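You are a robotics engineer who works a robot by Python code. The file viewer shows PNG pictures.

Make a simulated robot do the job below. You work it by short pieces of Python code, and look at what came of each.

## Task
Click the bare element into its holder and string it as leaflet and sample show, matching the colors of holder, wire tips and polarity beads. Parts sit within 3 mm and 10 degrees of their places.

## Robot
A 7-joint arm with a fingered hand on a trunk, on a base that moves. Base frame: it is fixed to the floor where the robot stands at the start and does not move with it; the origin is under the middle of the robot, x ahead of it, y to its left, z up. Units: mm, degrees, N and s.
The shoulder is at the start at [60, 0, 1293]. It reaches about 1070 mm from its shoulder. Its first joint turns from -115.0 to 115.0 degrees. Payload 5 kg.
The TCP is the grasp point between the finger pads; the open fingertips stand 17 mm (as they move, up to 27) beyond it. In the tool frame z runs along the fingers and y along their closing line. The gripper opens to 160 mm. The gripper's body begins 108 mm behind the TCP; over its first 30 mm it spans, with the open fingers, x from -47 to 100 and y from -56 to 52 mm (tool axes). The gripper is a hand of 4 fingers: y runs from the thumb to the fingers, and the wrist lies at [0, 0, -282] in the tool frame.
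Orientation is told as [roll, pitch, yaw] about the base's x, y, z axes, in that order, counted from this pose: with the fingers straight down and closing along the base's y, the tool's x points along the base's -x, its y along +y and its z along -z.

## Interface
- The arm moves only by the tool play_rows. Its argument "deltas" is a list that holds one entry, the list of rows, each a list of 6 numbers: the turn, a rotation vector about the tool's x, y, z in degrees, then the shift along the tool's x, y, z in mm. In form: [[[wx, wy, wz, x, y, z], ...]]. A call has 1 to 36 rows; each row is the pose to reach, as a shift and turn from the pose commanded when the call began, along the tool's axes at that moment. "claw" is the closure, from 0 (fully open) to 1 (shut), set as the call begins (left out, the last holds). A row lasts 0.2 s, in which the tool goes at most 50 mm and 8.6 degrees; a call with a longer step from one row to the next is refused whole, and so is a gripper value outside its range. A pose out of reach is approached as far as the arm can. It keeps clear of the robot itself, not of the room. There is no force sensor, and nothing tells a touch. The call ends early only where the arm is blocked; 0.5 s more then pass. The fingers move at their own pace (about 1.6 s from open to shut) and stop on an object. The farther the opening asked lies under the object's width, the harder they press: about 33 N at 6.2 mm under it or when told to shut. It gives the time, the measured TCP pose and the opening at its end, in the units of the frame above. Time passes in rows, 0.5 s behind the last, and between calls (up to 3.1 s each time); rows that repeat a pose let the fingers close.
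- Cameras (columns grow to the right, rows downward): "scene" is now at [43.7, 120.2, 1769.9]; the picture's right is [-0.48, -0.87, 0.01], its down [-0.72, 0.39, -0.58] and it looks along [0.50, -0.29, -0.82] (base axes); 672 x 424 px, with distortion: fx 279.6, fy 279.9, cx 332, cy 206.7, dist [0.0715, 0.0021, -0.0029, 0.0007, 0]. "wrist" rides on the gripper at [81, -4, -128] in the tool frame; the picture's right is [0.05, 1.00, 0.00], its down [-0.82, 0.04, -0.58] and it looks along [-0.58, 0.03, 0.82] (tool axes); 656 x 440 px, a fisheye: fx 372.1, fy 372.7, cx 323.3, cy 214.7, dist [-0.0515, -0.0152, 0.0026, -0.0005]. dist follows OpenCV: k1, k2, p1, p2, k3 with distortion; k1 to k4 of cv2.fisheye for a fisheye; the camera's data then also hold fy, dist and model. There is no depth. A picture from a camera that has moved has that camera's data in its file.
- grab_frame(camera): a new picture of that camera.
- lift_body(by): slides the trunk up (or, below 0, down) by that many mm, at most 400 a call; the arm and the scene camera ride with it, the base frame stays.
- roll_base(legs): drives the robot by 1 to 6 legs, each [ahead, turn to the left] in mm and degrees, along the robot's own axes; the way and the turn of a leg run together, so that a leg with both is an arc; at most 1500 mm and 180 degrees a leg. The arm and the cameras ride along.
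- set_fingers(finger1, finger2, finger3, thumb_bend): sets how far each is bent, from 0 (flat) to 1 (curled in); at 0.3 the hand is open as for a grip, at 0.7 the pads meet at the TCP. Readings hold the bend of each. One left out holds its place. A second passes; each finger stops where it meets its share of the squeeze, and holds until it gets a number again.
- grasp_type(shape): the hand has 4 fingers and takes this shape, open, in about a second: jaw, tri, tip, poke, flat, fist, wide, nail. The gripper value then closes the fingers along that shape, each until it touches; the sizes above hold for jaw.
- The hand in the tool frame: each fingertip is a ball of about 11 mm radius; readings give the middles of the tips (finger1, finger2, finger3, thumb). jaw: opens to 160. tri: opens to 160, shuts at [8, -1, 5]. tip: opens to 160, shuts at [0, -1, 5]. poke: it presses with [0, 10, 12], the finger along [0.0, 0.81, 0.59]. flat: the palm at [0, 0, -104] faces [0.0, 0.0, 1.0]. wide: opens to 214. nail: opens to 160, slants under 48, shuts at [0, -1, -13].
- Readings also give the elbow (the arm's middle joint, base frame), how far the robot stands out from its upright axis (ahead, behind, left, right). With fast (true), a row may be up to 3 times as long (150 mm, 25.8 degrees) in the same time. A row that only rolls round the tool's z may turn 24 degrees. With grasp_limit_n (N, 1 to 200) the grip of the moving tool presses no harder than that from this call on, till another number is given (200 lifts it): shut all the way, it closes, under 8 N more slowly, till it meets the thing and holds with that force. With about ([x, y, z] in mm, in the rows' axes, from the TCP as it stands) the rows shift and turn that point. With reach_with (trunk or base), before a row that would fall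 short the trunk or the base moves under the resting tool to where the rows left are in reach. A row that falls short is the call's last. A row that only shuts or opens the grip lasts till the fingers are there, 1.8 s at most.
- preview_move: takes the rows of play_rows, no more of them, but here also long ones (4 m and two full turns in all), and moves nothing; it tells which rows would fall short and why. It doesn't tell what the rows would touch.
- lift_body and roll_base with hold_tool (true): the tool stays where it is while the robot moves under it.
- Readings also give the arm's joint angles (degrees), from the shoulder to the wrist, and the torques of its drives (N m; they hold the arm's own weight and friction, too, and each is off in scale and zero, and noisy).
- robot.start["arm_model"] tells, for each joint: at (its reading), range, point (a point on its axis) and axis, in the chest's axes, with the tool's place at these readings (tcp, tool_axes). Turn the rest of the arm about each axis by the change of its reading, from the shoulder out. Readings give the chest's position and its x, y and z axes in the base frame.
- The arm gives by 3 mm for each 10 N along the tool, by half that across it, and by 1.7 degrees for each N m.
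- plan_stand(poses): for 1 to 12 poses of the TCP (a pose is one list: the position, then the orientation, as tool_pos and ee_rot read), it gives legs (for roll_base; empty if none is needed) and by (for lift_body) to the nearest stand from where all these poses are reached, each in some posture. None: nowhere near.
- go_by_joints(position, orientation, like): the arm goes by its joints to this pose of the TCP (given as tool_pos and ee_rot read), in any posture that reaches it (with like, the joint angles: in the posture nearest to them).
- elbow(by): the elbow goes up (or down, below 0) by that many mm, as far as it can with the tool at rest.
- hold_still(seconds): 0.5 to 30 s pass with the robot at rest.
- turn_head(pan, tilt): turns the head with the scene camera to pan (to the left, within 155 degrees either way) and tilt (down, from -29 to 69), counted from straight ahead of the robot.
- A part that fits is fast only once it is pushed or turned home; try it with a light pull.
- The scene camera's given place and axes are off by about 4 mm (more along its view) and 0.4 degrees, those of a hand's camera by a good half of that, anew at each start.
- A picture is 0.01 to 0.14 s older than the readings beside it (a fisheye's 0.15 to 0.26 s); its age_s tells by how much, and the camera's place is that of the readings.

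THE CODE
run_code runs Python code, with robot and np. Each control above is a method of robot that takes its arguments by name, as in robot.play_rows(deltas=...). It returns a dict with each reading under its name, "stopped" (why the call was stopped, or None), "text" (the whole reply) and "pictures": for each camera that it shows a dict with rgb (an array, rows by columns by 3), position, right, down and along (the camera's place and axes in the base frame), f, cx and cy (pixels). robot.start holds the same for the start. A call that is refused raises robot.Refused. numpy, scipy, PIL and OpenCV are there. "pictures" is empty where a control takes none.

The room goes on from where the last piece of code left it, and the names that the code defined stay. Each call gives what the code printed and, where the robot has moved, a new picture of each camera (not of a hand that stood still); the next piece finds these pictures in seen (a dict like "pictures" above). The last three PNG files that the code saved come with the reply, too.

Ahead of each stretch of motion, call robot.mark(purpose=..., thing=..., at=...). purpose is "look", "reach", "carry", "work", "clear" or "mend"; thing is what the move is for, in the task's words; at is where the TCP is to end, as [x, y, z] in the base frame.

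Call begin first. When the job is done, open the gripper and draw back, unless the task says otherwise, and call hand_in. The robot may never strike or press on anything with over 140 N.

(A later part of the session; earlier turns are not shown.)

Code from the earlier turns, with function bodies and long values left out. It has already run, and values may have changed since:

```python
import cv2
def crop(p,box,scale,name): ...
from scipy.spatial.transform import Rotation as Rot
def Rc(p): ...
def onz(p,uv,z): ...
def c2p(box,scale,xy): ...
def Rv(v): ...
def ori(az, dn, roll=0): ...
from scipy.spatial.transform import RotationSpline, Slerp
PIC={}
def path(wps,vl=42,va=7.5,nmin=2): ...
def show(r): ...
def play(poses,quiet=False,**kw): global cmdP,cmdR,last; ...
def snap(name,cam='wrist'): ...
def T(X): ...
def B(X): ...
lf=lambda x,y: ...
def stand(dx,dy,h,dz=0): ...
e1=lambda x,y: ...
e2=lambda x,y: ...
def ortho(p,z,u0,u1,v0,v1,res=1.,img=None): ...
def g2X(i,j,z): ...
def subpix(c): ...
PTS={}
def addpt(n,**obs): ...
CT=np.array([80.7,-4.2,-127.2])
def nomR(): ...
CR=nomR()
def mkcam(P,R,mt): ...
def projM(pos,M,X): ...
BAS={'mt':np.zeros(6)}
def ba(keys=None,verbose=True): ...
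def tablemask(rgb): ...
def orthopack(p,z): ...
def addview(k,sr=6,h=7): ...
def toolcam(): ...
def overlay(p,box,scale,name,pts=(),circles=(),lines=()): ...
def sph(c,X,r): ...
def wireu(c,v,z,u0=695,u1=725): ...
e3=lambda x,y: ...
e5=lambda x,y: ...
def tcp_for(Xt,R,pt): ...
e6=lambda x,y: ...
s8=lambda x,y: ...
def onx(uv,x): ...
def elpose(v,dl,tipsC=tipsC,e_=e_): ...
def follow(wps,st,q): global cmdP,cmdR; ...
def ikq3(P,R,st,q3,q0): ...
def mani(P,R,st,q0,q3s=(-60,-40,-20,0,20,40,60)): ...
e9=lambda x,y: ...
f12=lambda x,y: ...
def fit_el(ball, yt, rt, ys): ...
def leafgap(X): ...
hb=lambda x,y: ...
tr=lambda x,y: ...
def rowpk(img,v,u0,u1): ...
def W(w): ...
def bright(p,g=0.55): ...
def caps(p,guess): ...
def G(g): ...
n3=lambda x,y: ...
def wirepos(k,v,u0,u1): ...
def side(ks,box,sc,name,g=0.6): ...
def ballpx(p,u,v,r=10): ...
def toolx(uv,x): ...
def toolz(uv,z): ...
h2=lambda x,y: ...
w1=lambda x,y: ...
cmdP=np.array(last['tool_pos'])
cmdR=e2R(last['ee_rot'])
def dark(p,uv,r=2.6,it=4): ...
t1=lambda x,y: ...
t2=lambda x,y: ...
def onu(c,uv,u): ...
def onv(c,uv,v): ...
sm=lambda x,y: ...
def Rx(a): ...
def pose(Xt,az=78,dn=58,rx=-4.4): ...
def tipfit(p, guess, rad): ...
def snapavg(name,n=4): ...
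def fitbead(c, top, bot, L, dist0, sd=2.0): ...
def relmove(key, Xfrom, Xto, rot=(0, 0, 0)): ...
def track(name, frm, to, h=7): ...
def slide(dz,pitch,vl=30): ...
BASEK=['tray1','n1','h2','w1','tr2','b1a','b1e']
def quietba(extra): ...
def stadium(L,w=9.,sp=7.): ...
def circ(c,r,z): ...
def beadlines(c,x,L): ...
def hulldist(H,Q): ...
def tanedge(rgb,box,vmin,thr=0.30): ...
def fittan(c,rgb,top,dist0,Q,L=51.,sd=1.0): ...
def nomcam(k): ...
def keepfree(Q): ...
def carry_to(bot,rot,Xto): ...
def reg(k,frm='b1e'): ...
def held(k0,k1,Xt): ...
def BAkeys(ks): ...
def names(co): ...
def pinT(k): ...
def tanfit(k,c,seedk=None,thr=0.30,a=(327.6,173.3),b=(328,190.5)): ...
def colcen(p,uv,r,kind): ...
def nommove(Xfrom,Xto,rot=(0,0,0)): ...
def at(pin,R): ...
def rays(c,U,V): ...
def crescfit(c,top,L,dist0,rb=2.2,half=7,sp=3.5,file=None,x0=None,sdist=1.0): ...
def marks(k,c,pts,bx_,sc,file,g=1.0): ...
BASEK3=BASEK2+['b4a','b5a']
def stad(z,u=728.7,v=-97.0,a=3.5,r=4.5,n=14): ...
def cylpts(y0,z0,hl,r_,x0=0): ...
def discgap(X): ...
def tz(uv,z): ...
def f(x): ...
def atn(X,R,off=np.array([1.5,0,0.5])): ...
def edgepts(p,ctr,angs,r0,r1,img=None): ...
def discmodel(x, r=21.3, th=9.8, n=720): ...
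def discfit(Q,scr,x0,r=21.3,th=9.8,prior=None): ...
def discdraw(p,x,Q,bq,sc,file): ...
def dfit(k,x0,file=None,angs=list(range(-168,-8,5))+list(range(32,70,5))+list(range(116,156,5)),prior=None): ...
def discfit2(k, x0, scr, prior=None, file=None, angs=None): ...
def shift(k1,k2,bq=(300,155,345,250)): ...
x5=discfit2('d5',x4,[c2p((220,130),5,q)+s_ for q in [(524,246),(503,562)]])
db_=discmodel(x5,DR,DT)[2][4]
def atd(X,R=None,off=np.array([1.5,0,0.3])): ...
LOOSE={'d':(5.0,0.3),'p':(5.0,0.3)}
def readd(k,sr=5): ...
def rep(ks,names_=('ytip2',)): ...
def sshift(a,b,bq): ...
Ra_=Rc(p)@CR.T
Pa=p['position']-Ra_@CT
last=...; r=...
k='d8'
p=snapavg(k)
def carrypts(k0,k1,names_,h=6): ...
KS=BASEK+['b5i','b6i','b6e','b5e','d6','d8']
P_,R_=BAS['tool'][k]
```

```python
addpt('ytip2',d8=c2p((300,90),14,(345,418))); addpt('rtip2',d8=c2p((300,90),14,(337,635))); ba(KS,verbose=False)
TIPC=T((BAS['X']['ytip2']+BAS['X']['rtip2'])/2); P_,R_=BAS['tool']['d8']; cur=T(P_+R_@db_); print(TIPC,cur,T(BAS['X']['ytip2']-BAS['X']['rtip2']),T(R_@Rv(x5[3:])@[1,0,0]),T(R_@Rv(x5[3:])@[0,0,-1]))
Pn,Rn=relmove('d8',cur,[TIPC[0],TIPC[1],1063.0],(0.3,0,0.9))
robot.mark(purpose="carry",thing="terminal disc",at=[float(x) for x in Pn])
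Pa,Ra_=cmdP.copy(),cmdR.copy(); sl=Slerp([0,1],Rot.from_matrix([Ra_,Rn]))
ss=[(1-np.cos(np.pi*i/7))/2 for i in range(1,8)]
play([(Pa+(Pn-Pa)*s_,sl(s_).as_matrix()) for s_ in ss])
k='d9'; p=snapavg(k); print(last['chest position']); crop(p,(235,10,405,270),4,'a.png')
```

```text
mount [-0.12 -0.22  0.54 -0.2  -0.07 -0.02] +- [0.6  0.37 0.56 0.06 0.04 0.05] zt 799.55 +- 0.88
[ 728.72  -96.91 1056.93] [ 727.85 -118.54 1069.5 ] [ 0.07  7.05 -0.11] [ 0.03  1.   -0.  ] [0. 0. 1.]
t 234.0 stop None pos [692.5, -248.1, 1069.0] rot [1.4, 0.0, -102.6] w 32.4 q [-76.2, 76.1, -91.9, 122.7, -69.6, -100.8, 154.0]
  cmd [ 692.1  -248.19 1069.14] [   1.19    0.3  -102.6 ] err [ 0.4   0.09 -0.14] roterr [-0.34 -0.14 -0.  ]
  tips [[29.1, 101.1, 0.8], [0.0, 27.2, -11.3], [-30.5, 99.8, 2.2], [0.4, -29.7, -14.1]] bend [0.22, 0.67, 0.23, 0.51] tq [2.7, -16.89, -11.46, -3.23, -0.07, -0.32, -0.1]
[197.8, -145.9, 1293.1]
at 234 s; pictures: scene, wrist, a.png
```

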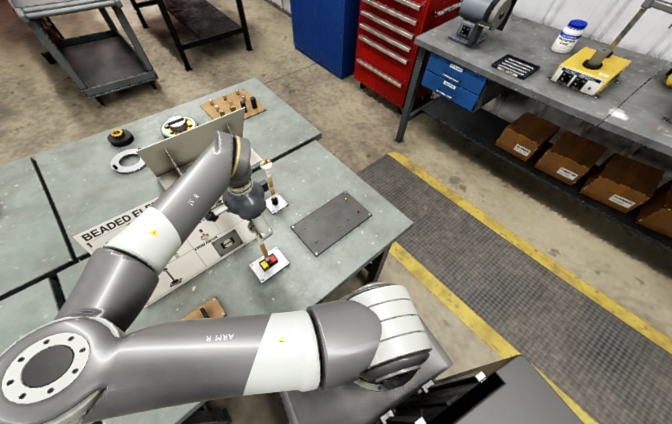

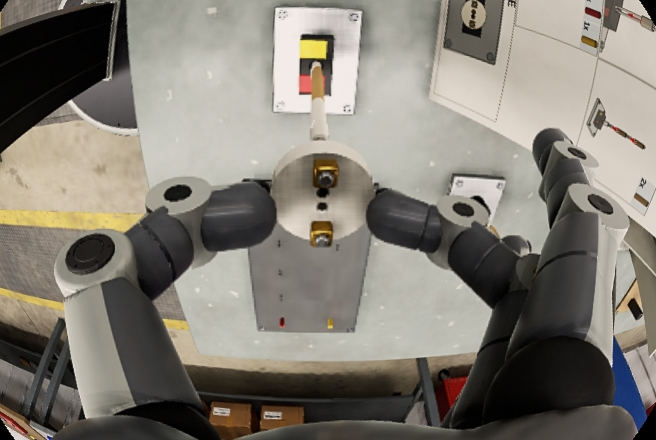

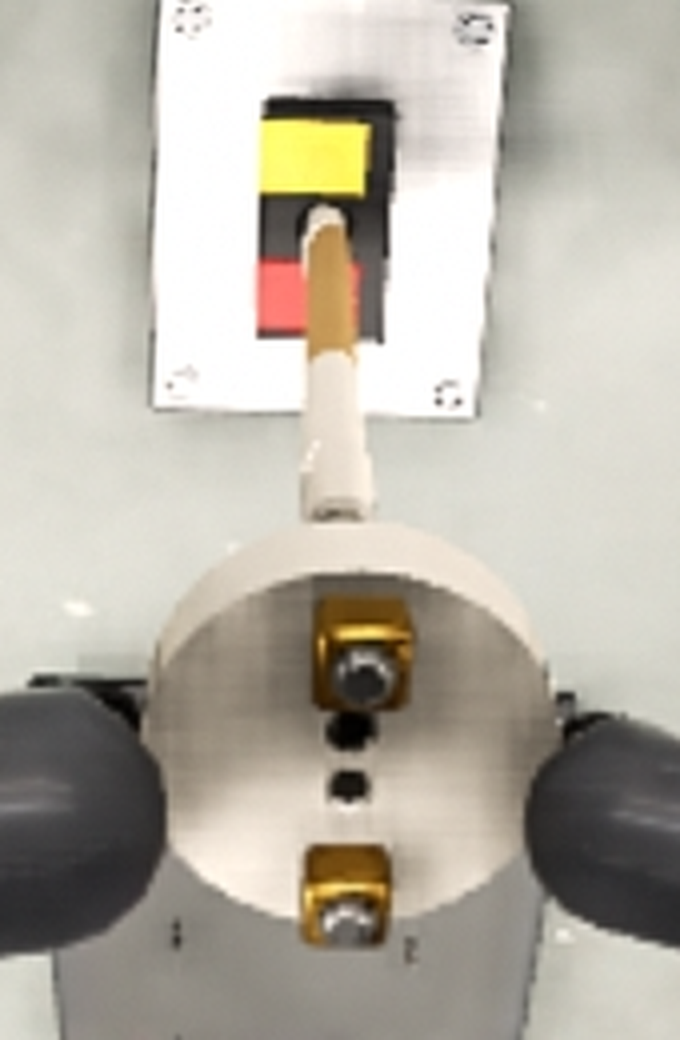

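```python
k='d9'; print(addview(k)); 
def trackg(n,frm,to,h=7):
    return track(n,frm,to,h)
print([track(n,'d8',k) for n in ['hsNR','hsFR','yelFL','yelFR'] if 'd8' in PTS[n]],shift('d8','d9'))
addpt('hsNL',d9=c2p((235,10),4,(193,19))); addpt('hsFL',d9=c2p((235,10),4,(476,28)))
KS2=BASEK+['b5i','b6i','d8']; ba(KS2+[k],verbose=False); rep(['d8','d9'])
TIPC=T((BAS['X']['ytip2']+BAS['X']['rtip2'])/2); P_,R_=BAS['tool'][k]; cur=T(P_+R_@db_); print(TIPC,cur,T(R_@Rv(x5[3:])@[1,0,0]),T(R_@Rv(x5[3:])@[0,0,-1]))
marks(k,BAS['cam'][k],[(X,(0,160,0)) for X in stad(1027.1,v=-96.8)]+[(X,(0,0,255)) for X in stad(965.6,v=-96.8)[:14]],(295,85,345,155),13,'b.png')
k='d8';marks(k,BAS['cam'][k],[(X,(0,160,0)) for X in stad(1027.1,v=-96.8)]+[(X,(0,0,255)) for X in stad(965.6,v=-96.8)[:14]],(295,55,345,125),13,'a.png')
```

```text
67
[0.81, None, 0.89, 0.96] (array([-0.03,  0.01]), np.float32(0.9742838))
mount [-0.41 -0.25  0.66 -0.2  -0.04  0.01] +- [0.61 0.38 0.57 0.06 0.04 0.05] zt 799.21 +- 0.92
d8 [0.85 2.15 1.73] [ 0.04 -0.22  0.06] [('ytip2', array([0.1, 0. ]))]
d9 [0.91 0.69 0.6 ] [-0.35 -0.18  0.17] []
[ 729.05  -96.81 1056.76] [ 729.13  -98.14 1061.8 ] [ 0.01  1.   -0.01] [0.   0.01 1.  ]
at 234 s; pictures: b.png, a.png
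```

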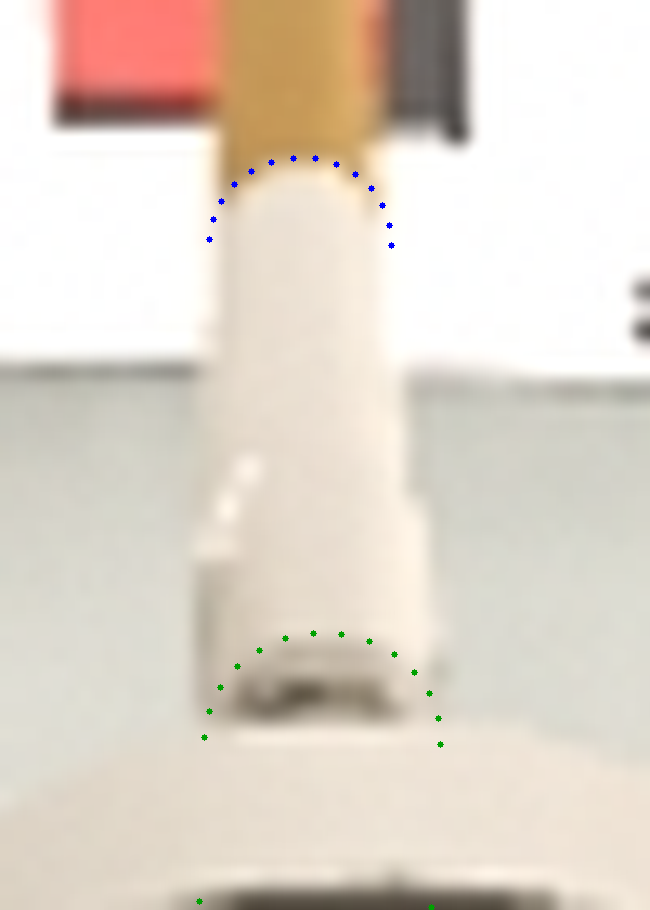

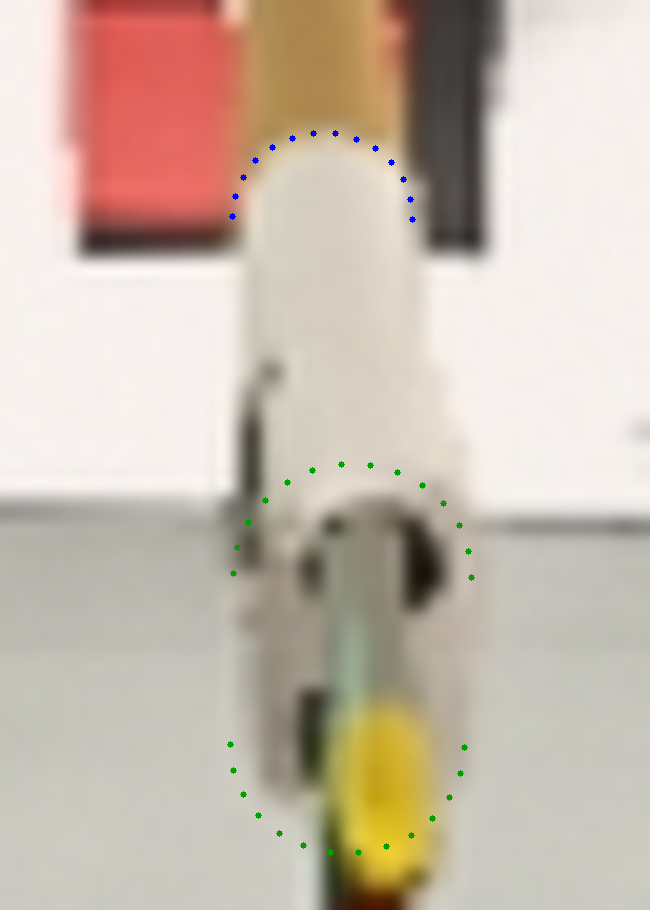

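```python
Pa,Ra_=cmdP.copy(),cmdR.copy(); dv=B([-0.45,1.2,0])
robot.mark(purpose="work",thing="terminal disc",at=[float(x) for x in Pa+dv+[0,0,-8]])
play([(Pa+dv*f_+[0,0,-d],Ra_) for d,f_ in ((0.3,.7),(1.2,1),(2.8,1),(4.6,1),(6.5,1),(8,1))])
k='d10'; p=snapavg(k); print(last['chest position'],shift('d9','d10'),shift('d9','d10',(308,158,342,190)),shift('d9','d10',(305,220,338,250))); crop(p,(255,110,385,260),6,'a.png')
print(addview(k),[track(n,'d8',k) for n in ['hsNR','yelFL','yelFR']]); ba(KS2+[k],verbose=False); rep([k]); P_,R_=BAS['tool'][k]; print(T((BAS['X']['ytip2']+BAS['X']['rtip2'])/2),T(P_+R_@db_))
```

```text
t 235.7 stop None pos [692.9, -246.4, 1062.1] rot [1.2, 0.0, -102.6] w 31.9 q [-76.3, 76.9, -91.3, 122.8, -68.6, -100.6, 153.9]
  cmd [ 691.91 -246.92 1061.14] [   1.19    0.3  -102.6 ] err [0.99 0.52 0.96] roterr [-0.29  0.06 -0.  ]
  tips [[29.1, 101.1, 0.8], [0.4, 25.6, -11.1], [-30.5, 99.8, 2.2], [0.4, -29.7, -14.1]] bend [0.22, 0.67, 0.23, 0.51] tq [2.85, -17.82, -11.85, -2.92, 0.16, -0.49, -0.11]
[197.8, -145.8, 1293.3] (array([-0.2 , -0.99]), np.float32(0.9403001)) (array([-0.08, -1.75]), np.float32(0.8320446)) (array([-0.19, -0.73]), np.float32(0.9318372))
64 [0.7, 0.95, 0.95]
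mount [-0.31 -0.26  0.69 -0.2  -0.05  0.  ] +- [0.61 0.38 0.57 0.06 0.04 0.05] zt 799.36 +- 0.91
d10 [1.72 0.77 1.59] [-0.36 -0.07  0.15] []
[ 729.06  -96.74 1056.84] [ 729.48  -96.87 1054.79]
at 236 s; pictures: scene, wrist, a.png
```

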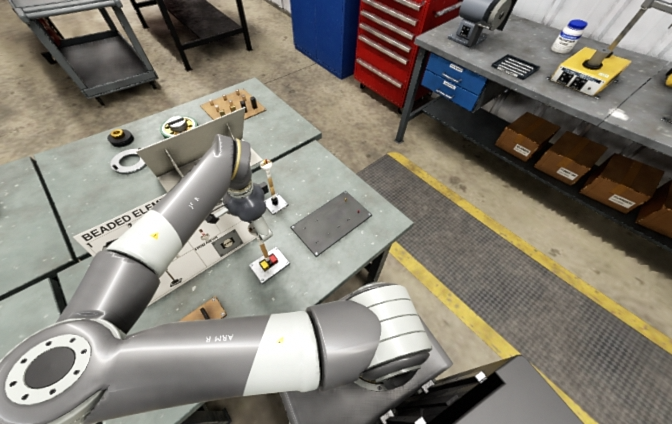

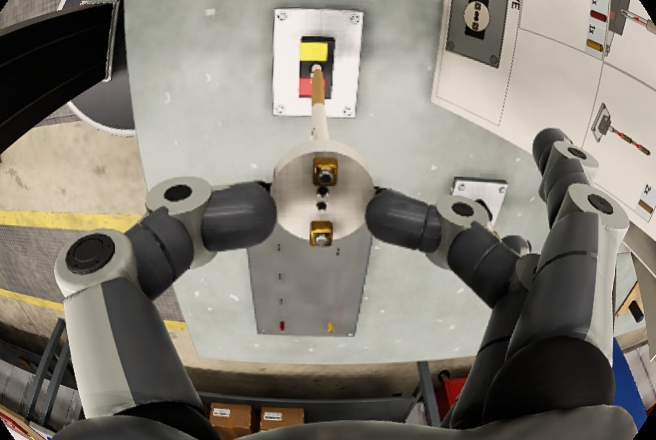

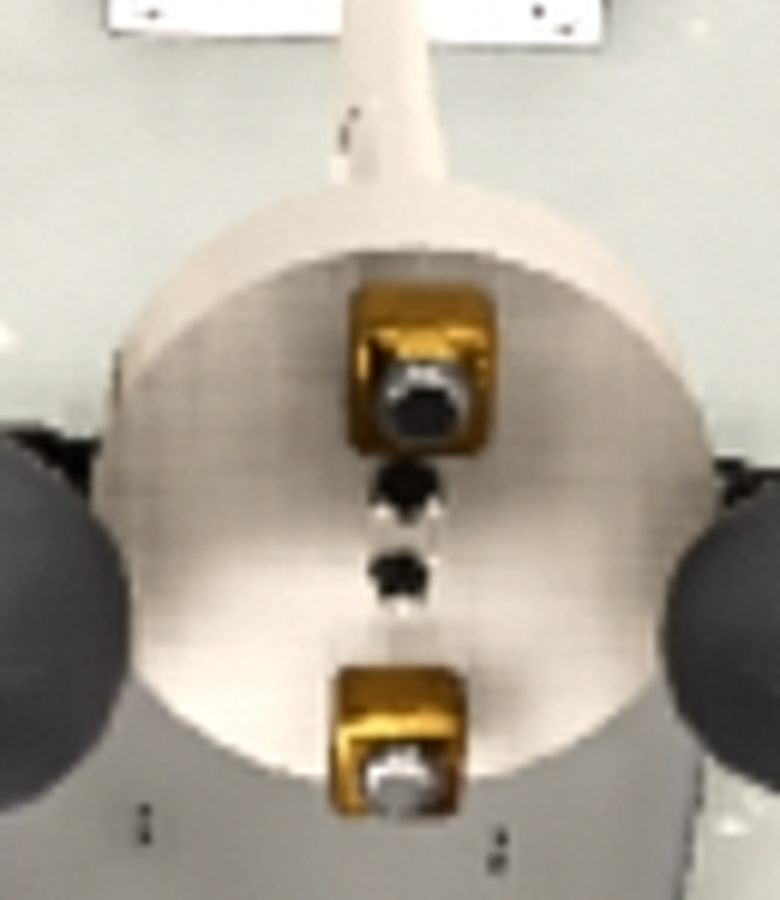

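```python
Pa,Ra_=cmdP.copy(),cmdR.copy(); dv=B([-0.3,-0.3,0])
robot.mark(purpose="work",thing="terminal disc",at=[float(x) for x in Pa+dv+[0,0,-12]])
play([(Pa+dv+[0,0,-d],Ra_) for d in (1.5,4,7,10,12)])
k='d11'; p=snap(k); print(last['chest position'],shift('d9',k),shift('d9',k,(308,158,342,190)),shift('d9',k,(305,220,338,250))); crop(p,(255,110,385,260),6,'a.png')
```

```text
t 237.1 stop None pos [692.9, -247.4, 1050.4] rot [1.4, 0.0, -102.4] w 32.1 q [-76.0, 77.6, -89.9, 123.1, -67.7, -99.5, 152.8]
  cmd [ 691.55 -247.15 1049.14] [   1.19    0.3  -102.6 ] err [ 1.35 -0.25  1.26] roterr [-0.34 -0.14  0.2 ]
  tips [[29.1, 101.1, 0.8], [0.4, 25.6, -11.1], [-30.5, 99.8, 2.2], [0.4, -29.7, -14.1]] bend [0.22, 0.67, 0.23, 0.51] tq [3.0, -16.77, -11.84, -1.94, -0.17, -0.25, -0.18]
[197.9, -145.8, 1293.3] (array([-0.35, -1.64]), np.float32(0.88100433)) (array([-0.24, -1.97]), np.float32(0.82748556)) (array([-0.32, -1.84]), np.float32(0.9269581))
at 238 s; pictures: scene, wrist, a.png
```

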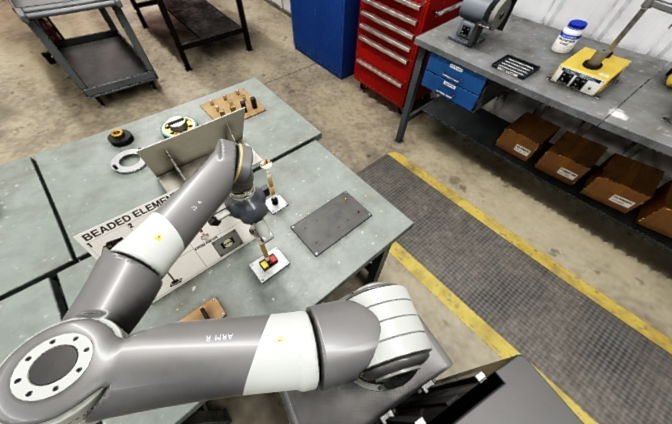

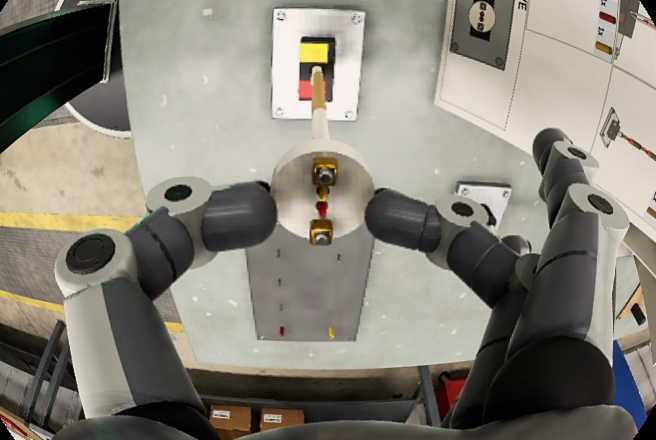

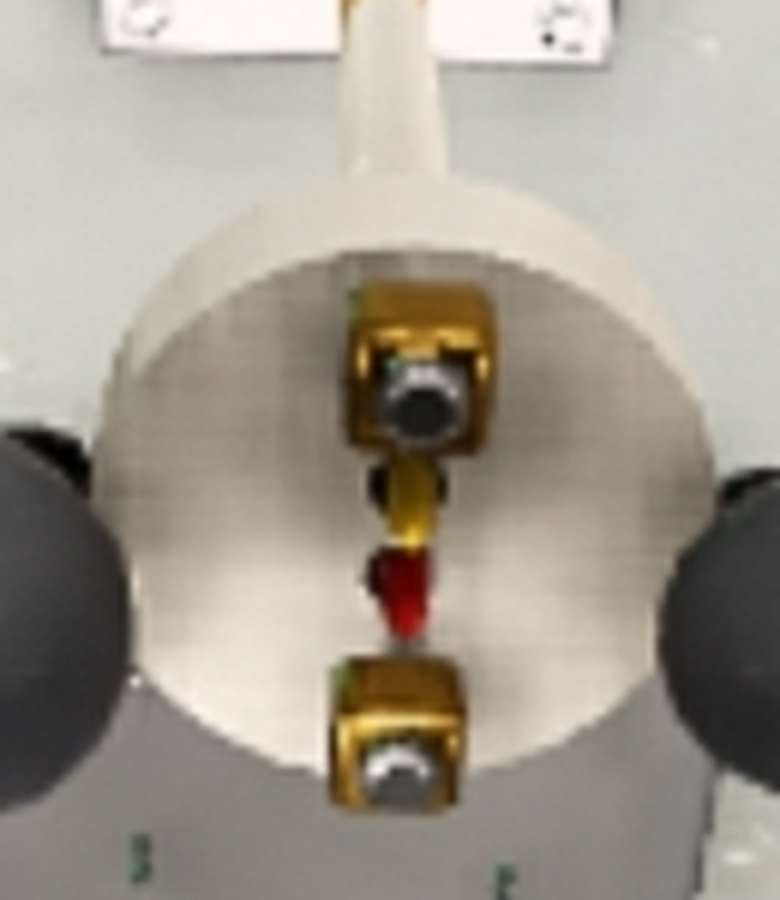

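```python
Pa,Ra_=cmdP.copy(),cmdR.copy(); dv=B([-0.2,0.3,0])
robot.mark(purpose="work",thing="terminal disc",at=[float(x) for x in Pa+dv+[0,0,-14.5]])
play([(Pa+dv+[0,0,-d],Ra_) for d in (3,8,12.5,14.5)])
k='d12'; p=snap(k); print(shift('d9',k,(308,158,342,190)),shift('d9',k,(305,220,338,250))); crop(p,(255,110,385,260),6,'a.png')
Pa=cmdP.copy(); Pw=Pa+B([0,-3,42])
robot.mark(purpose="clear",thing="terminal disc",at=[float(x) for x in Pw])
play([(Pa,Ra_),(Pa,Ra_),(Pa+[0,0,3],Ra_),(Pa+[0,0,14],Ra_),(Pa+B([0,-1,30]),Ra_),(Pw,Ra_)],claw=W(47))
k='d13'; p=snapavg(k); crop(p,(255,80,385,230),6,'b.png')
```

```text
t 238.8 stop None pos [692.6, -247.5, 1035.2] rot [1.4, 0.0, -102.4] w 30.9 q [-76.0, 78.6, -88.6, 123.1, -66.5, -98.7, 152.6]
  cmd [ 691.42 -246.82 1034.64] [   1.19    0.3  -102.6 ] err [ 1.18 -0.68  0.56] roterr [-0.34 -0.14  0.2 ]
  tips [[29.1, 101.1, 0.8], [0.0, 24.9, -11.1], [-30.5, 99.8, 2.2], [0.4, -29.7, -14.1]] bend [0.22, 0.68, 0.23, 0.51] tq [2.23, -16.77, -10.41, -2.03, -0.09, -0.46, -0.1]
(array([-1.99, -1.73]), np.float32(0.8046025)) (array([-1.94, -1.73]), np.float32(0.79734725))
t 240.9 stop None pos [691.7, -247.9, 1076.6] rot [1.4, 0.0, -102.4] w 48.0 q [-76.4, 75.9, -92.8, 122.6, -69.7, -101.6, 154.4]
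  cmd [ 690.8  -249.75 1076.64] [   1.19    0.3  -102.6 ] err [ 0.9   1.85 -0.04] roterr [-0.34 -0.14  0.2 ]
  tips [[30.4, 125.0, -14.2], [-0.5, 35.3, -11.7], [-30.1, 124.6, -15.3], [0.5, -35.7, -14.0]] bend [0.01, 0.62, 0.01, 0.46] tq [2.07, -17.32, -11.11, -3.08, -0.02, -0.49, -0.07]
at 241 s; pictures: scene, wrist, a.png, b.png
```

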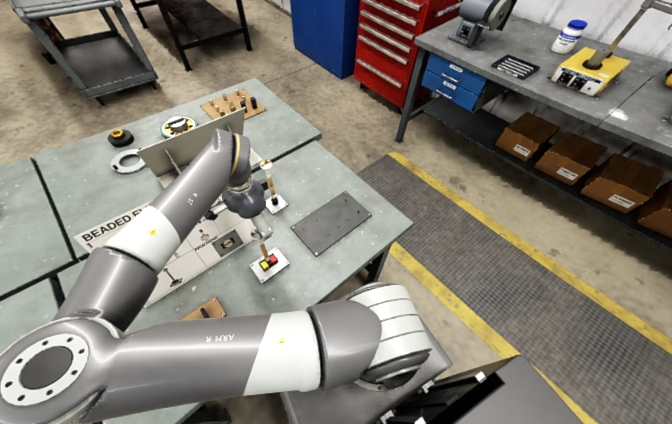

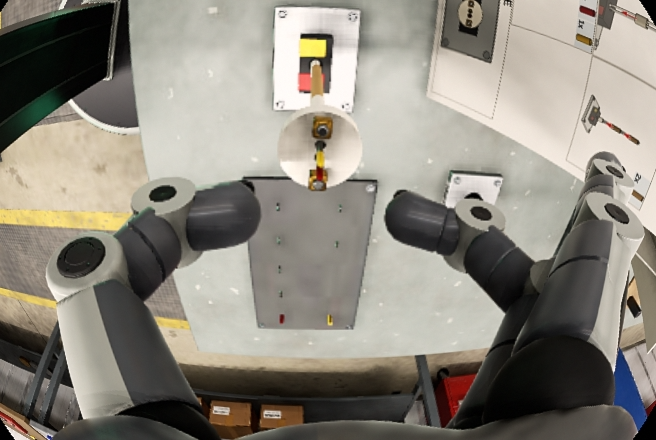

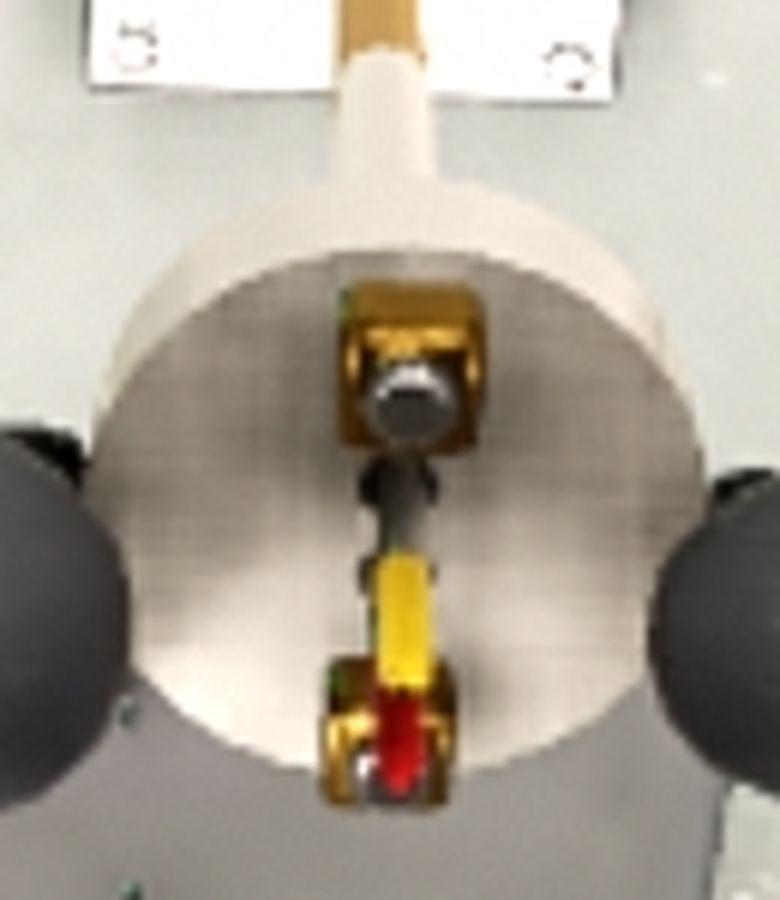

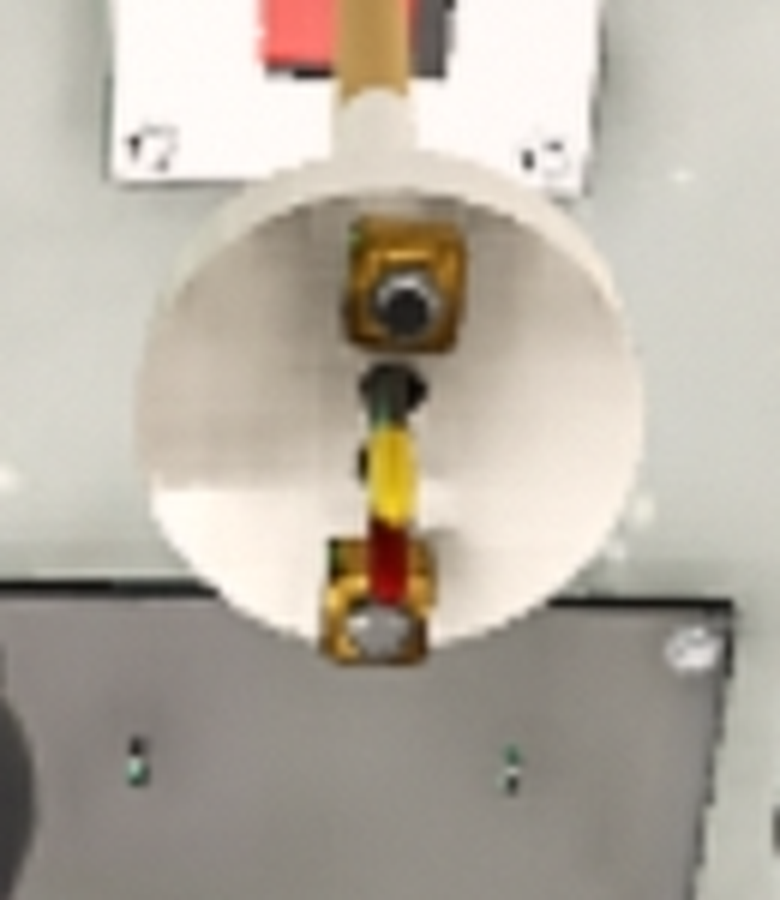

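```python
k='d13'; print(addview(k),[track(n,'d8',k) for n in ['hsNR','yelFL','yelFR','tsFL']]); ba(KS2+[k],verbose=False); rep([k]); P_,R_=BAS['tool'][k]
x0=np.r_[R_.T@(B([729,-96.8,1037.5])-P_),0,0,0]
xs=discfit2(k,x0,[c2p((255,80),6,(405,303)),c2p((255,80),6,(377,633))],angs=list(range(-200,-130,6))+list(range(-50,50,6))+list(range(125,160,6)),file='a.png')
print('disc top',T(P_+R_@xs[:3]),'axis',T(R_@Rv(xs[3:])@[0,0,-1]),'line',T(R_@Rv(xs[3:])@[1,0,0]))
for nm,q_ in (('y',(394,503)),('r',(389,585))): print(nm,T(onz(BAS['cam'][k],c2p((255,80),6,q_),1056.85)))
# polarity beads
for kk in ('d1','d5','b6d'): print(kk,addview(kk))
bq=(195,295)
addpt('red',d1=c2p(bq,5,(276,244)),b6d=c2p((290,0),3,(87,1215))); addpt('yel',d1=c2p(bq,5,(980,193)))
addpt('tsNR',d1=c2p(bq,5,(101,288))); addpt('tsFR',d1=c2p(bq,5,(1237,204)))
crop(PIC['d5'],(200,270,460,345),5,'b.png'); crop(PIC['tray1'],(330,120,656,400),3,'c.png')
```

```text
65 [0.79, 0.93, 0.96, 0.9]
mount [-0.34 -0.27  0.69 -0.2  -0.05  0.  ] +- [0.61 0.38 0.57 0.06 0.04 0.05] zt 799.22 +- 0.92
d13 [1.9  2.7  0.17] [-0.38 -0.32  0.17] []
d13 disc [-0.24 -1.62 42.18  1.46 -2.92  1.79] bottom [-0.76 -1.89 52.46] sd [0.44 0.1  0.82 0.86 1.13 0.69] rms 0.66 scr [ 0.   0.5  0.1 -0.2]
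disc top [ 729.03  -98.27 1034.61] axis [0.   0.05 1.  ] line [ 0.04  1.   -0.05]
y [ 728.81  -93.58 1056.85]
r [ 728.72 -100.56 1056.85]
d1 26
d5 32
b6d 26
at 241 s; pictures: a.png, b.png, c.png
```

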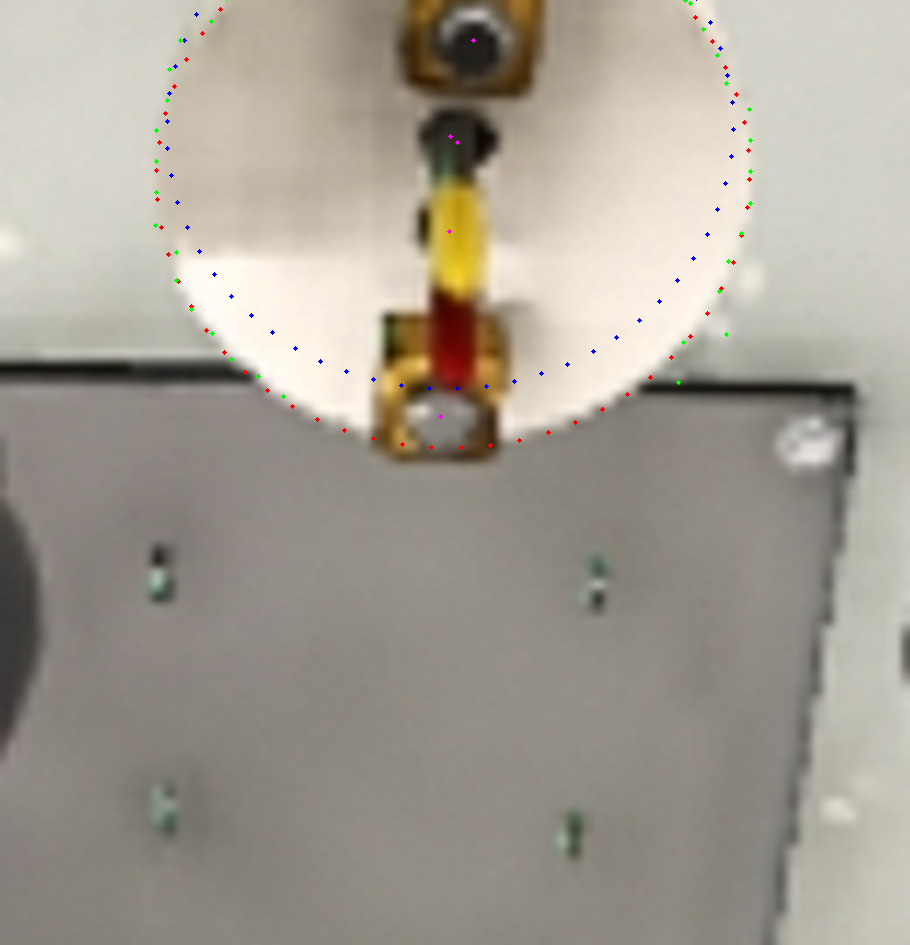

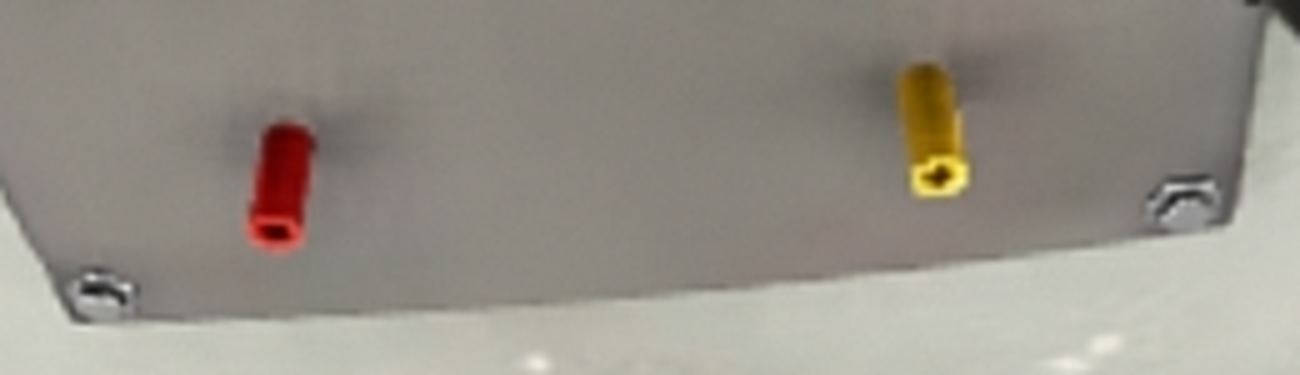

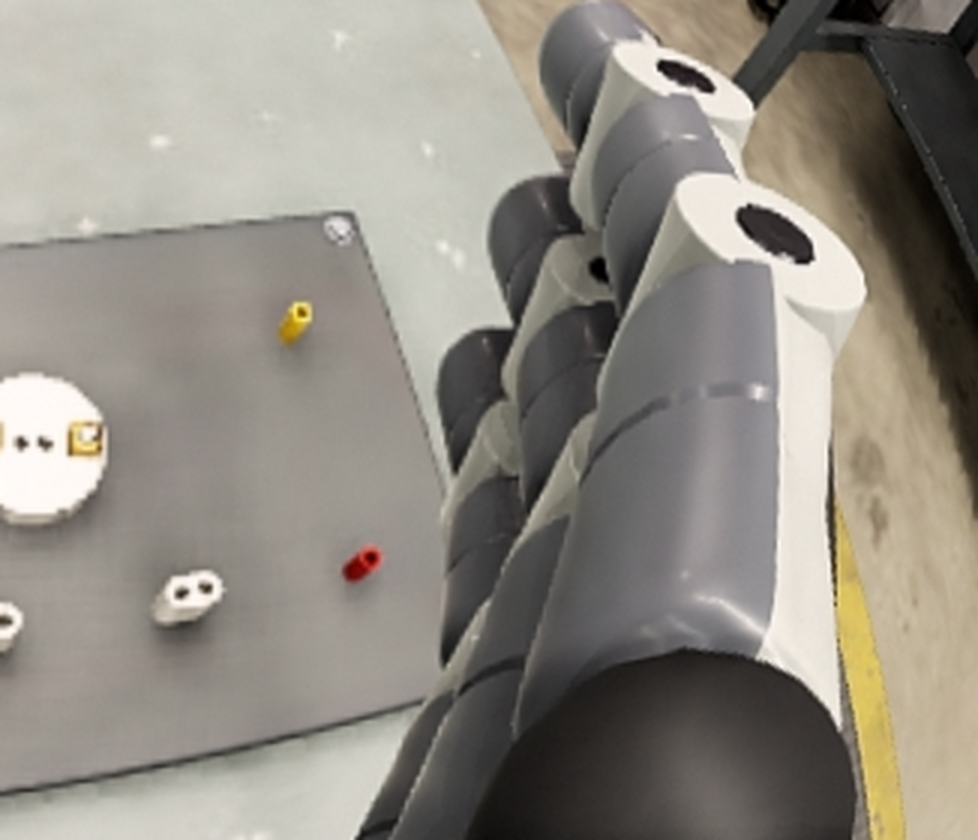

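```python
addpt('red',d5=c2p((200,270),5,(276,231))); addpt('yel',d5=c2p((200,270),5,(939,176)),tray1=c2p((330,120),3,(301,312)))
addpt('tsNR',d5=c2p((200,270),5,(101,297))); addpt('tsFR',d5=c2p((200,270),5,(1187,207)))
addpt('da',d1=c2p((200,120),4,(481,283))); addpt('db',d1=c2p((200,120),4,(472,343))); addpt('scrA',d1=c2p((200,120),4,(482,232))); addpt('scrB',d1=c2p((200,120),4,(467,477)))
LOOSE['d']=(2.0,0.2)
KS3=BASEK3+['b6d','d1','d5']; ba(KS3,verbose=False); rep(['b6d','d1','d5'],('red','yel'))
for n in ('red','yel','tsNR','tsFR','da','db'): print(n,T(BAS['X'][n]))
c=BAS['cam']['d1']; Xr=T(BAS['X']['red']); Xy=T(BAS['X']['yel'])
th=np.linspace(0,2*np.pi,16,endpoint=False)
pts=[((X[0]+3.25*np.cos(a),X[1]+3.25*np.sin(a),z),(0,255,0)) for X in (Xr,Xy) for z in (X[2],806.7) for a in th]
marks('d1',c,pts,(235,300,275,355),14,'a.png'); marks('d1',c,pts,(370,295,410,350),14,'b.png')
```

```text
mount [-0.19 -0.2   0.59 -0.21 -0.07  0.02] +- [0.57 0.35 0.53 0.05 0.04 0.05] zt 798.81 +- 0.82
b6d [2.52 0.76 0.24] [ 0.04 -0.12 -0.14] [('red', array([-0.8,  0.7]))]
d1 [1.55 0.81 1.39] [ 0.16 -0.15  0.1 ] [('red', array([ 0.1, -0. ])), ('yel', array([0. , 0.1]))]
d5 [1.39 0.4  0.81] [ 0.12 -0.25  0.1 ] [('red', array([-0.1, -0.2])), ('yel', array([ 0. , -0.1]))]
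red [ 685.99 -506.95  822.14]
yel [ 766.04 -507.37  822.38]
tsNR [ 649.58 -537.58  807.51]
tsFR [ 802.15 -537.93  808.3 ]
da [ 739.04 -414.46  817.44]
db [ 737.57 -421.1   818.  ]
at 241 s; pictures: a.png, b.png
```

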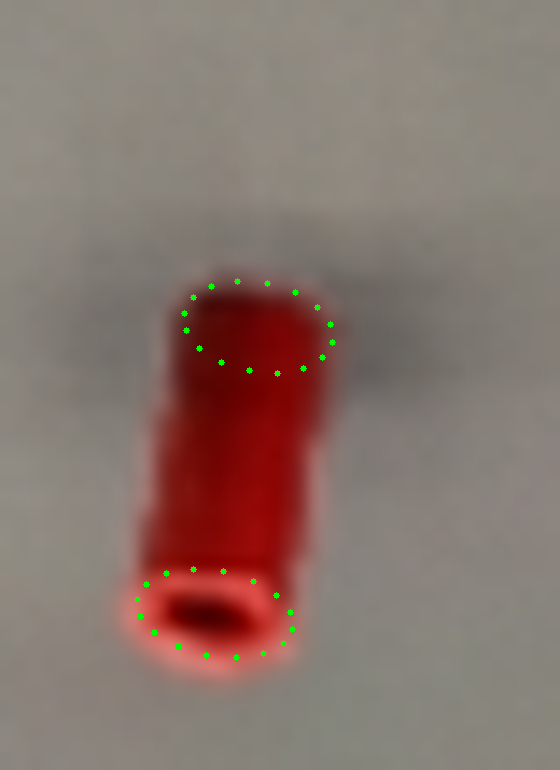

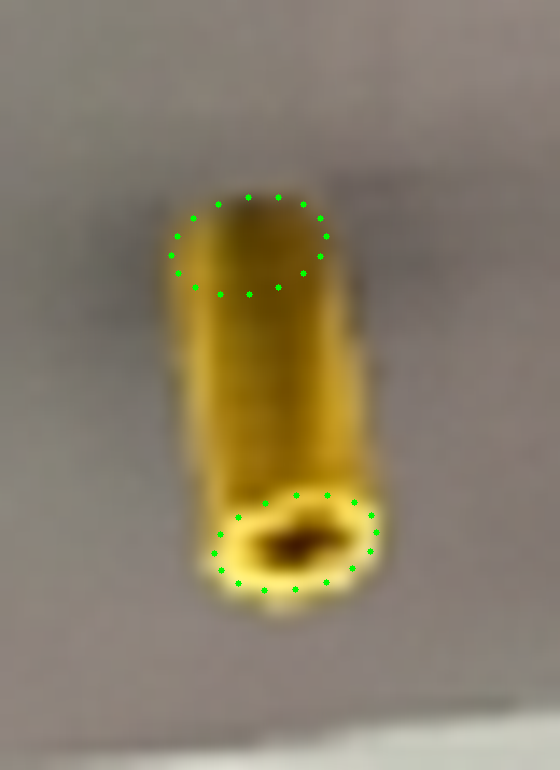

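```python
NP=np.array([-0.3,-0.3,0.]); Rr_=ori(78,90); OD=B([1.4,0.7,1.1])
Pq,_=atn([686.0,-507.0,824.5],Rr_,OD)
robot.mark(purpose="reach",thing="red polarity bead",at=[float(x) for x in Pq])
ps=path([atn([722,-170,1062],Rr_,OD),atn([690,-455,905],Rr_,OD),atn([686,-506,856],Rr_,OD)],vl=40)[:-1]+[atn([686,-507,z_],Rr_,OD) for z_ in (848,836,828,825,824.5)]
print(np.array([T(P_) for P_,R_ in ps]).round(0))
play(ps,claw=W(12)); print(last['chest position'])
p=snapavg('p1'); crop(p,(270,130,370,240),8,'a.png')
```

```text
[[ 726. -114. 1074.]
 [ 724. -142. 1068.]
 [ 720. -179. 1058.]
 [ 716. -215. 1045.]
 [ 712. -251. 1030.]
 [ 708. -285. 1014.]
 [ 704. -319.  995.]
 [ 700. -352.  976.]
 [ 696. -385.  955.]
 [ 693. -416.  933.]
 [ 690. -447.  910.]
 [ 687. -477.  885.]
 [ 686. -497.  865.]
 [ 685. -507.  847.]
 [ 685. -507.  835.]
 [ 685. -507.  827.]
 [ 685. -507.  824.]
 [ 685. -507.  823.]]
t 245.5 stop None pos [566.9, -639.0, 824.1] rot [-0.1, 0.0, -102.1] w 12.1 q [-18.4, 100.4, -75.1, 96.8, -49.5, -91.4, 114.3]
  cmd [ 564.44 -638.71  823.4 ] [   0.    0. -102.] err [ 2.46 -0.29  0.7 ] roterr [ 0.02  0.1  -0.1 ]
  tips [[30.4, 123.3, -13.0], [0.2, 16.1, -11.9], [-30.1, 124.6, -15.3], [0.8, -19.1, -13.7]] bend [0.02, 0.72, 0.01, 0.58] tq [2.49, -21.11, -12.06, 2.08, -0.17, -0.44, -0.08]
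[202.1, -165.6, 1294.2]
at 245 s; pictures: scene, wrist, a.png
```

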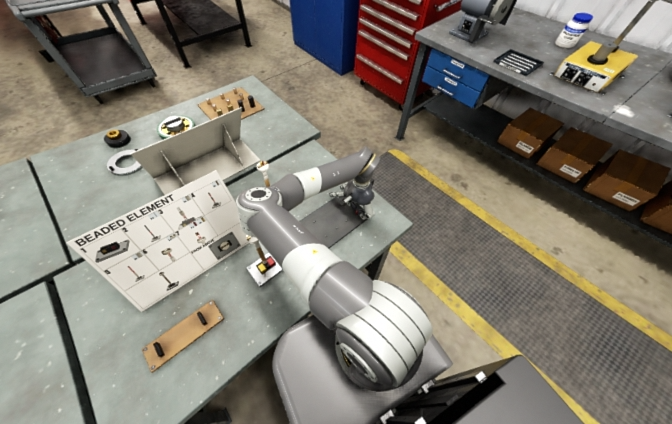

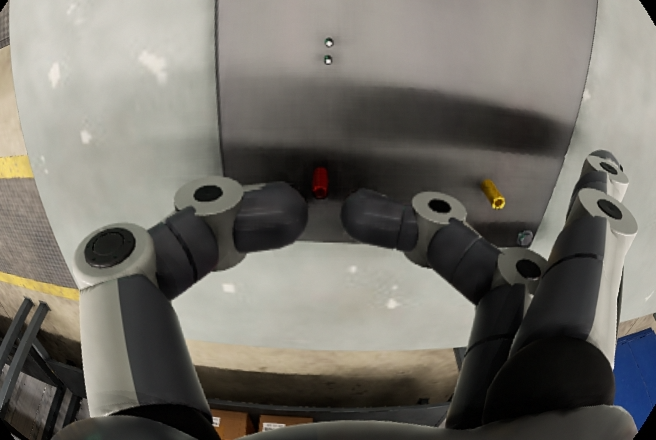

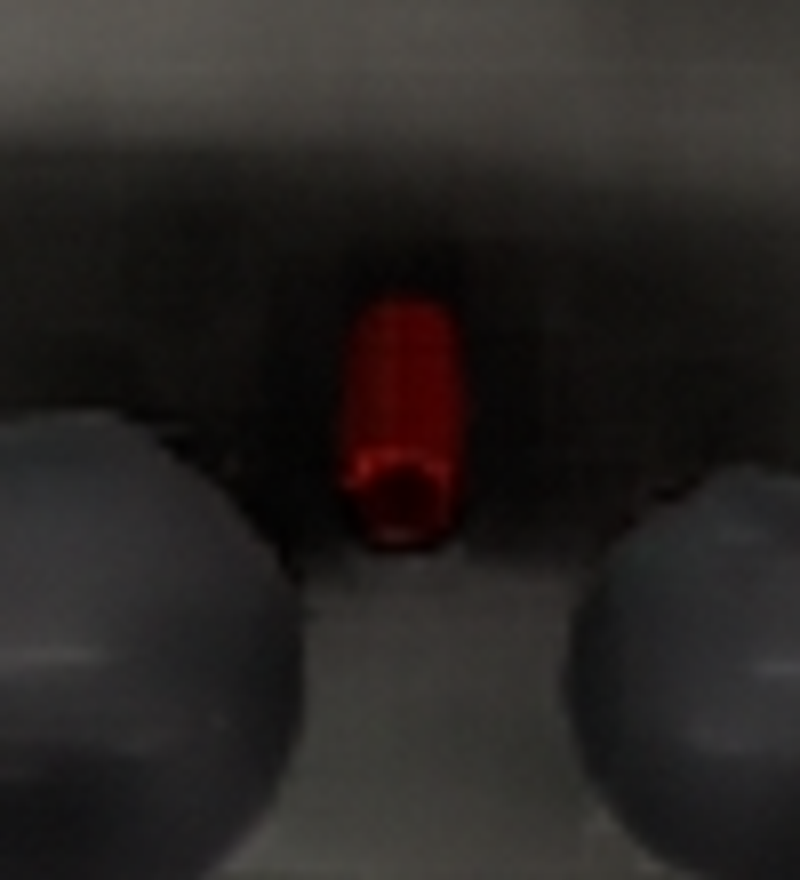

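```python
k='p1'; p=PIC[k]; print(addview(k)); bp=(270,130,370,240)
q=dict(p); q['rgb']=(255*(p['rgb']/255.)**0.5).astype(np.uint8); crop(q,(470,165,545,255),9,'b.png')
addpt('red',p1=c2p(bp,8,(402,500))); addpt('yel',p1=dark(p,(498.5,203),r=2.5)); print(PTS['yel']['p1']); addpt('tsFR',p1=(525.3,238.5))
LOOSE['p']=(2.0,0.2); ba(KS3+[k],verbose=False); rep([k],('red','yel','tsFR'))
P_,R_=BAS['tool'][k]; print('red in tool',R_.T@(BAS['X']['red']-P_),T(BAS['X']['red']),T(BAS['X']['yel']),T(P_))
Xr=T(BAS['X']['red'])
pts=[((Xr[0]+3.3*np.cos(a),Xr[1]+3.3*np.sin(a),z),(0,255,0)) for z in (Xr[2],806.7) for a in th]
marks(k,BAS['cam'][k],pts,(285,155,360,215),12,'a.png',g=0.45)
```

```text
13
[497.44 203.22]
mount [-0.24 -0.21  0.68 -0.21 -0.07  0.02] +- [0.55 0.35 0.52 0.05 0.04 0.05] zt 798.76 +- 0.8
p1 [ 2.25 -0.38  0.11] [-0.06  0.14 -0.08] [('red', array([0.1, 0.2])), ('yel', array([ 0. , -0.1])), ('tsFR', array([-0.2, -0.4]))]
red in tool [ 0.91 -1.14  1.43] [ 686.01 -506.86  822.08] [ 766.08 -507.51  822.21] [ 687.15 -507.78  823.51]
at 245 s; pictures: b.png, a.png
```

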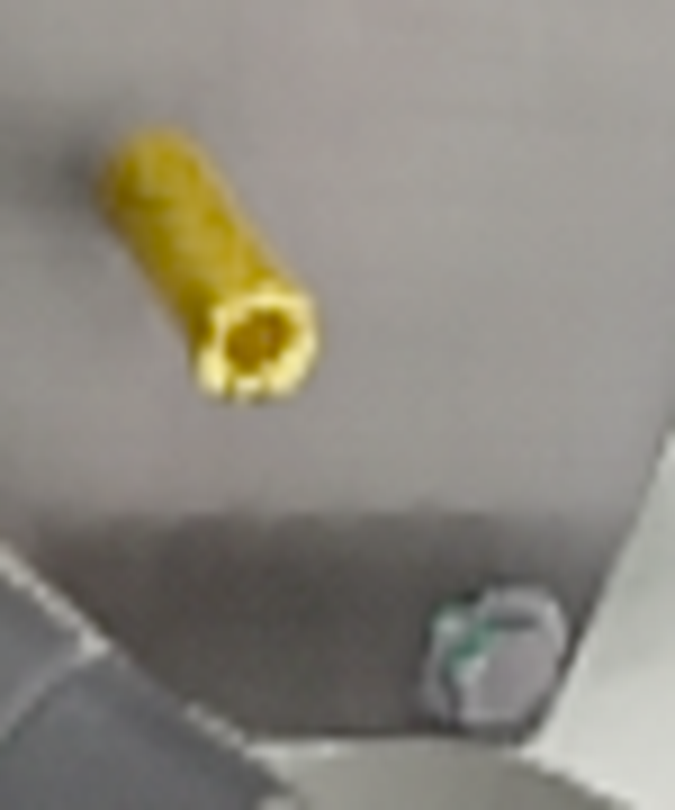

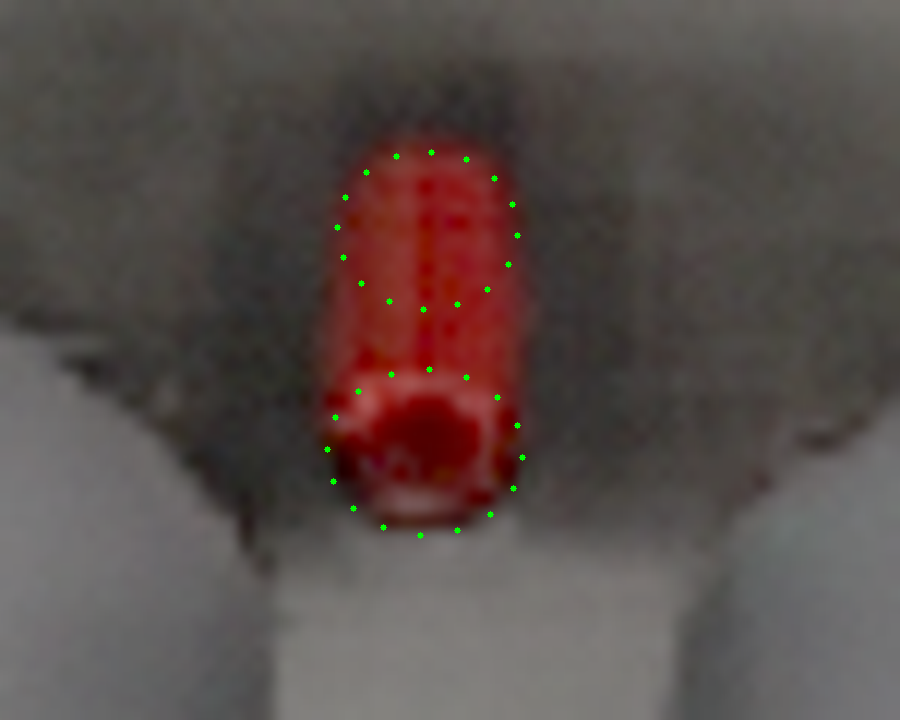

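```python
Pg=cmdP+cmdR@np.array([1.2,-0.9,6.4]); Rg=cmdR.copy(); Pa=cmdP.copy()
robot.mark(purpose="reach",thing="red polarity bead",at=[float(x) for x in Pg])
play([(Pg+[0,0,3.5],Rg),(Pg+[0,0,0.8],Rg),(Pg,Rg)])
k='p2'; p=snapavg(k); print(addview(k))
def cshift(k0,k1,uv,h,kind):
    f=lambda im:((im[...,0]-(im[...,1]+im[...,2])/2) if kind=='r' else (im[...,0]+im[...,1])/2-im[...,2]).astype(np.float32)
    a=f(PIC[k0]['rgb'].astype(np.float32)); b=f(PIC[k1]['rgb'].astype(np.float32)); i,j=int(round(uv[0])),int(round(uv[1])); S=14
    m=subpix(cv2.matchTemplate(b[j-h-S:j+h+S+1,i-h-S:i+h+S+1],a[j-h:j+h+1,i-h:i+h+1],cv2.TM_CCOEFF_NORMED)); return np.array([m[1]-S,m[0]-S]),m[2]
s_,cc=cshift('p1',k,PTS['yel']['p1'],8,'y'); print(s_,cc); addpt('yel',p2=PTS['yel']['p1']+s_)
s_,cc=cshift('p1',k,PTS['red']['p1'],9,'r'); print(s_,cc); addpt('red',p2=PTS['red']['p1']+s_)
ba(KS3+['p1',k],verbose=False); rep([k],('red','yel')); P_,R_=BAS['tool'][k]; print('red in tool',R_.T@(BAS['X']['red']-P_),T(P_))
marks(k,BAS['cam'][k],pts,(285,160,360,220),12,'a.png',g=0.45)
```

```text
t 246.2 stop None pos [566.4, -636.7, 817.7] rot [-0.2, 0.0, -102.1] w 12.1 q [-18.4, 100.8, -74.6, 96.7, -49.3, -90.9, 114.0]
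  cmd [ 563.81 -637.35  817.  ] [   0.    0. -102.] err [2.59 0.65 0.7 ] roterr [ 0.04  0.2  -0.1 ]
  tips [[30.4, 123.3, -13.0], [0.2, 16.1, -11.9], [-30.1, 124.6, -15.3], [0.8, -19.1, -13.7]] bend [0.02, 0.72, 0.01, 0.58] tq [2.85, -20.93, -11.68, 1.88, 0.05, -0.43, -0.14]
20
[ 4.2  12.37] 0.8942125
[2.35 8.67] 0.7334588
mount [-0.26 -0.2   0.71 -0.21 -0.07  0.02] +- [0.54 0.35 0.51 0.05 0.04 0.05] zt 798.75 +- 0.79
p2 [2.45 0.71 0.69] [ 0.06  0.15 -0.11] [('red', array([-0.7,  4. ])), ('yel', array([ 0.2, -0.6]))]
red in tool [-1.23 -0.39 -4.35] [ 686.45 -505.49  817.69]
at 246 s; pictures: scene, wrist, a.png
```

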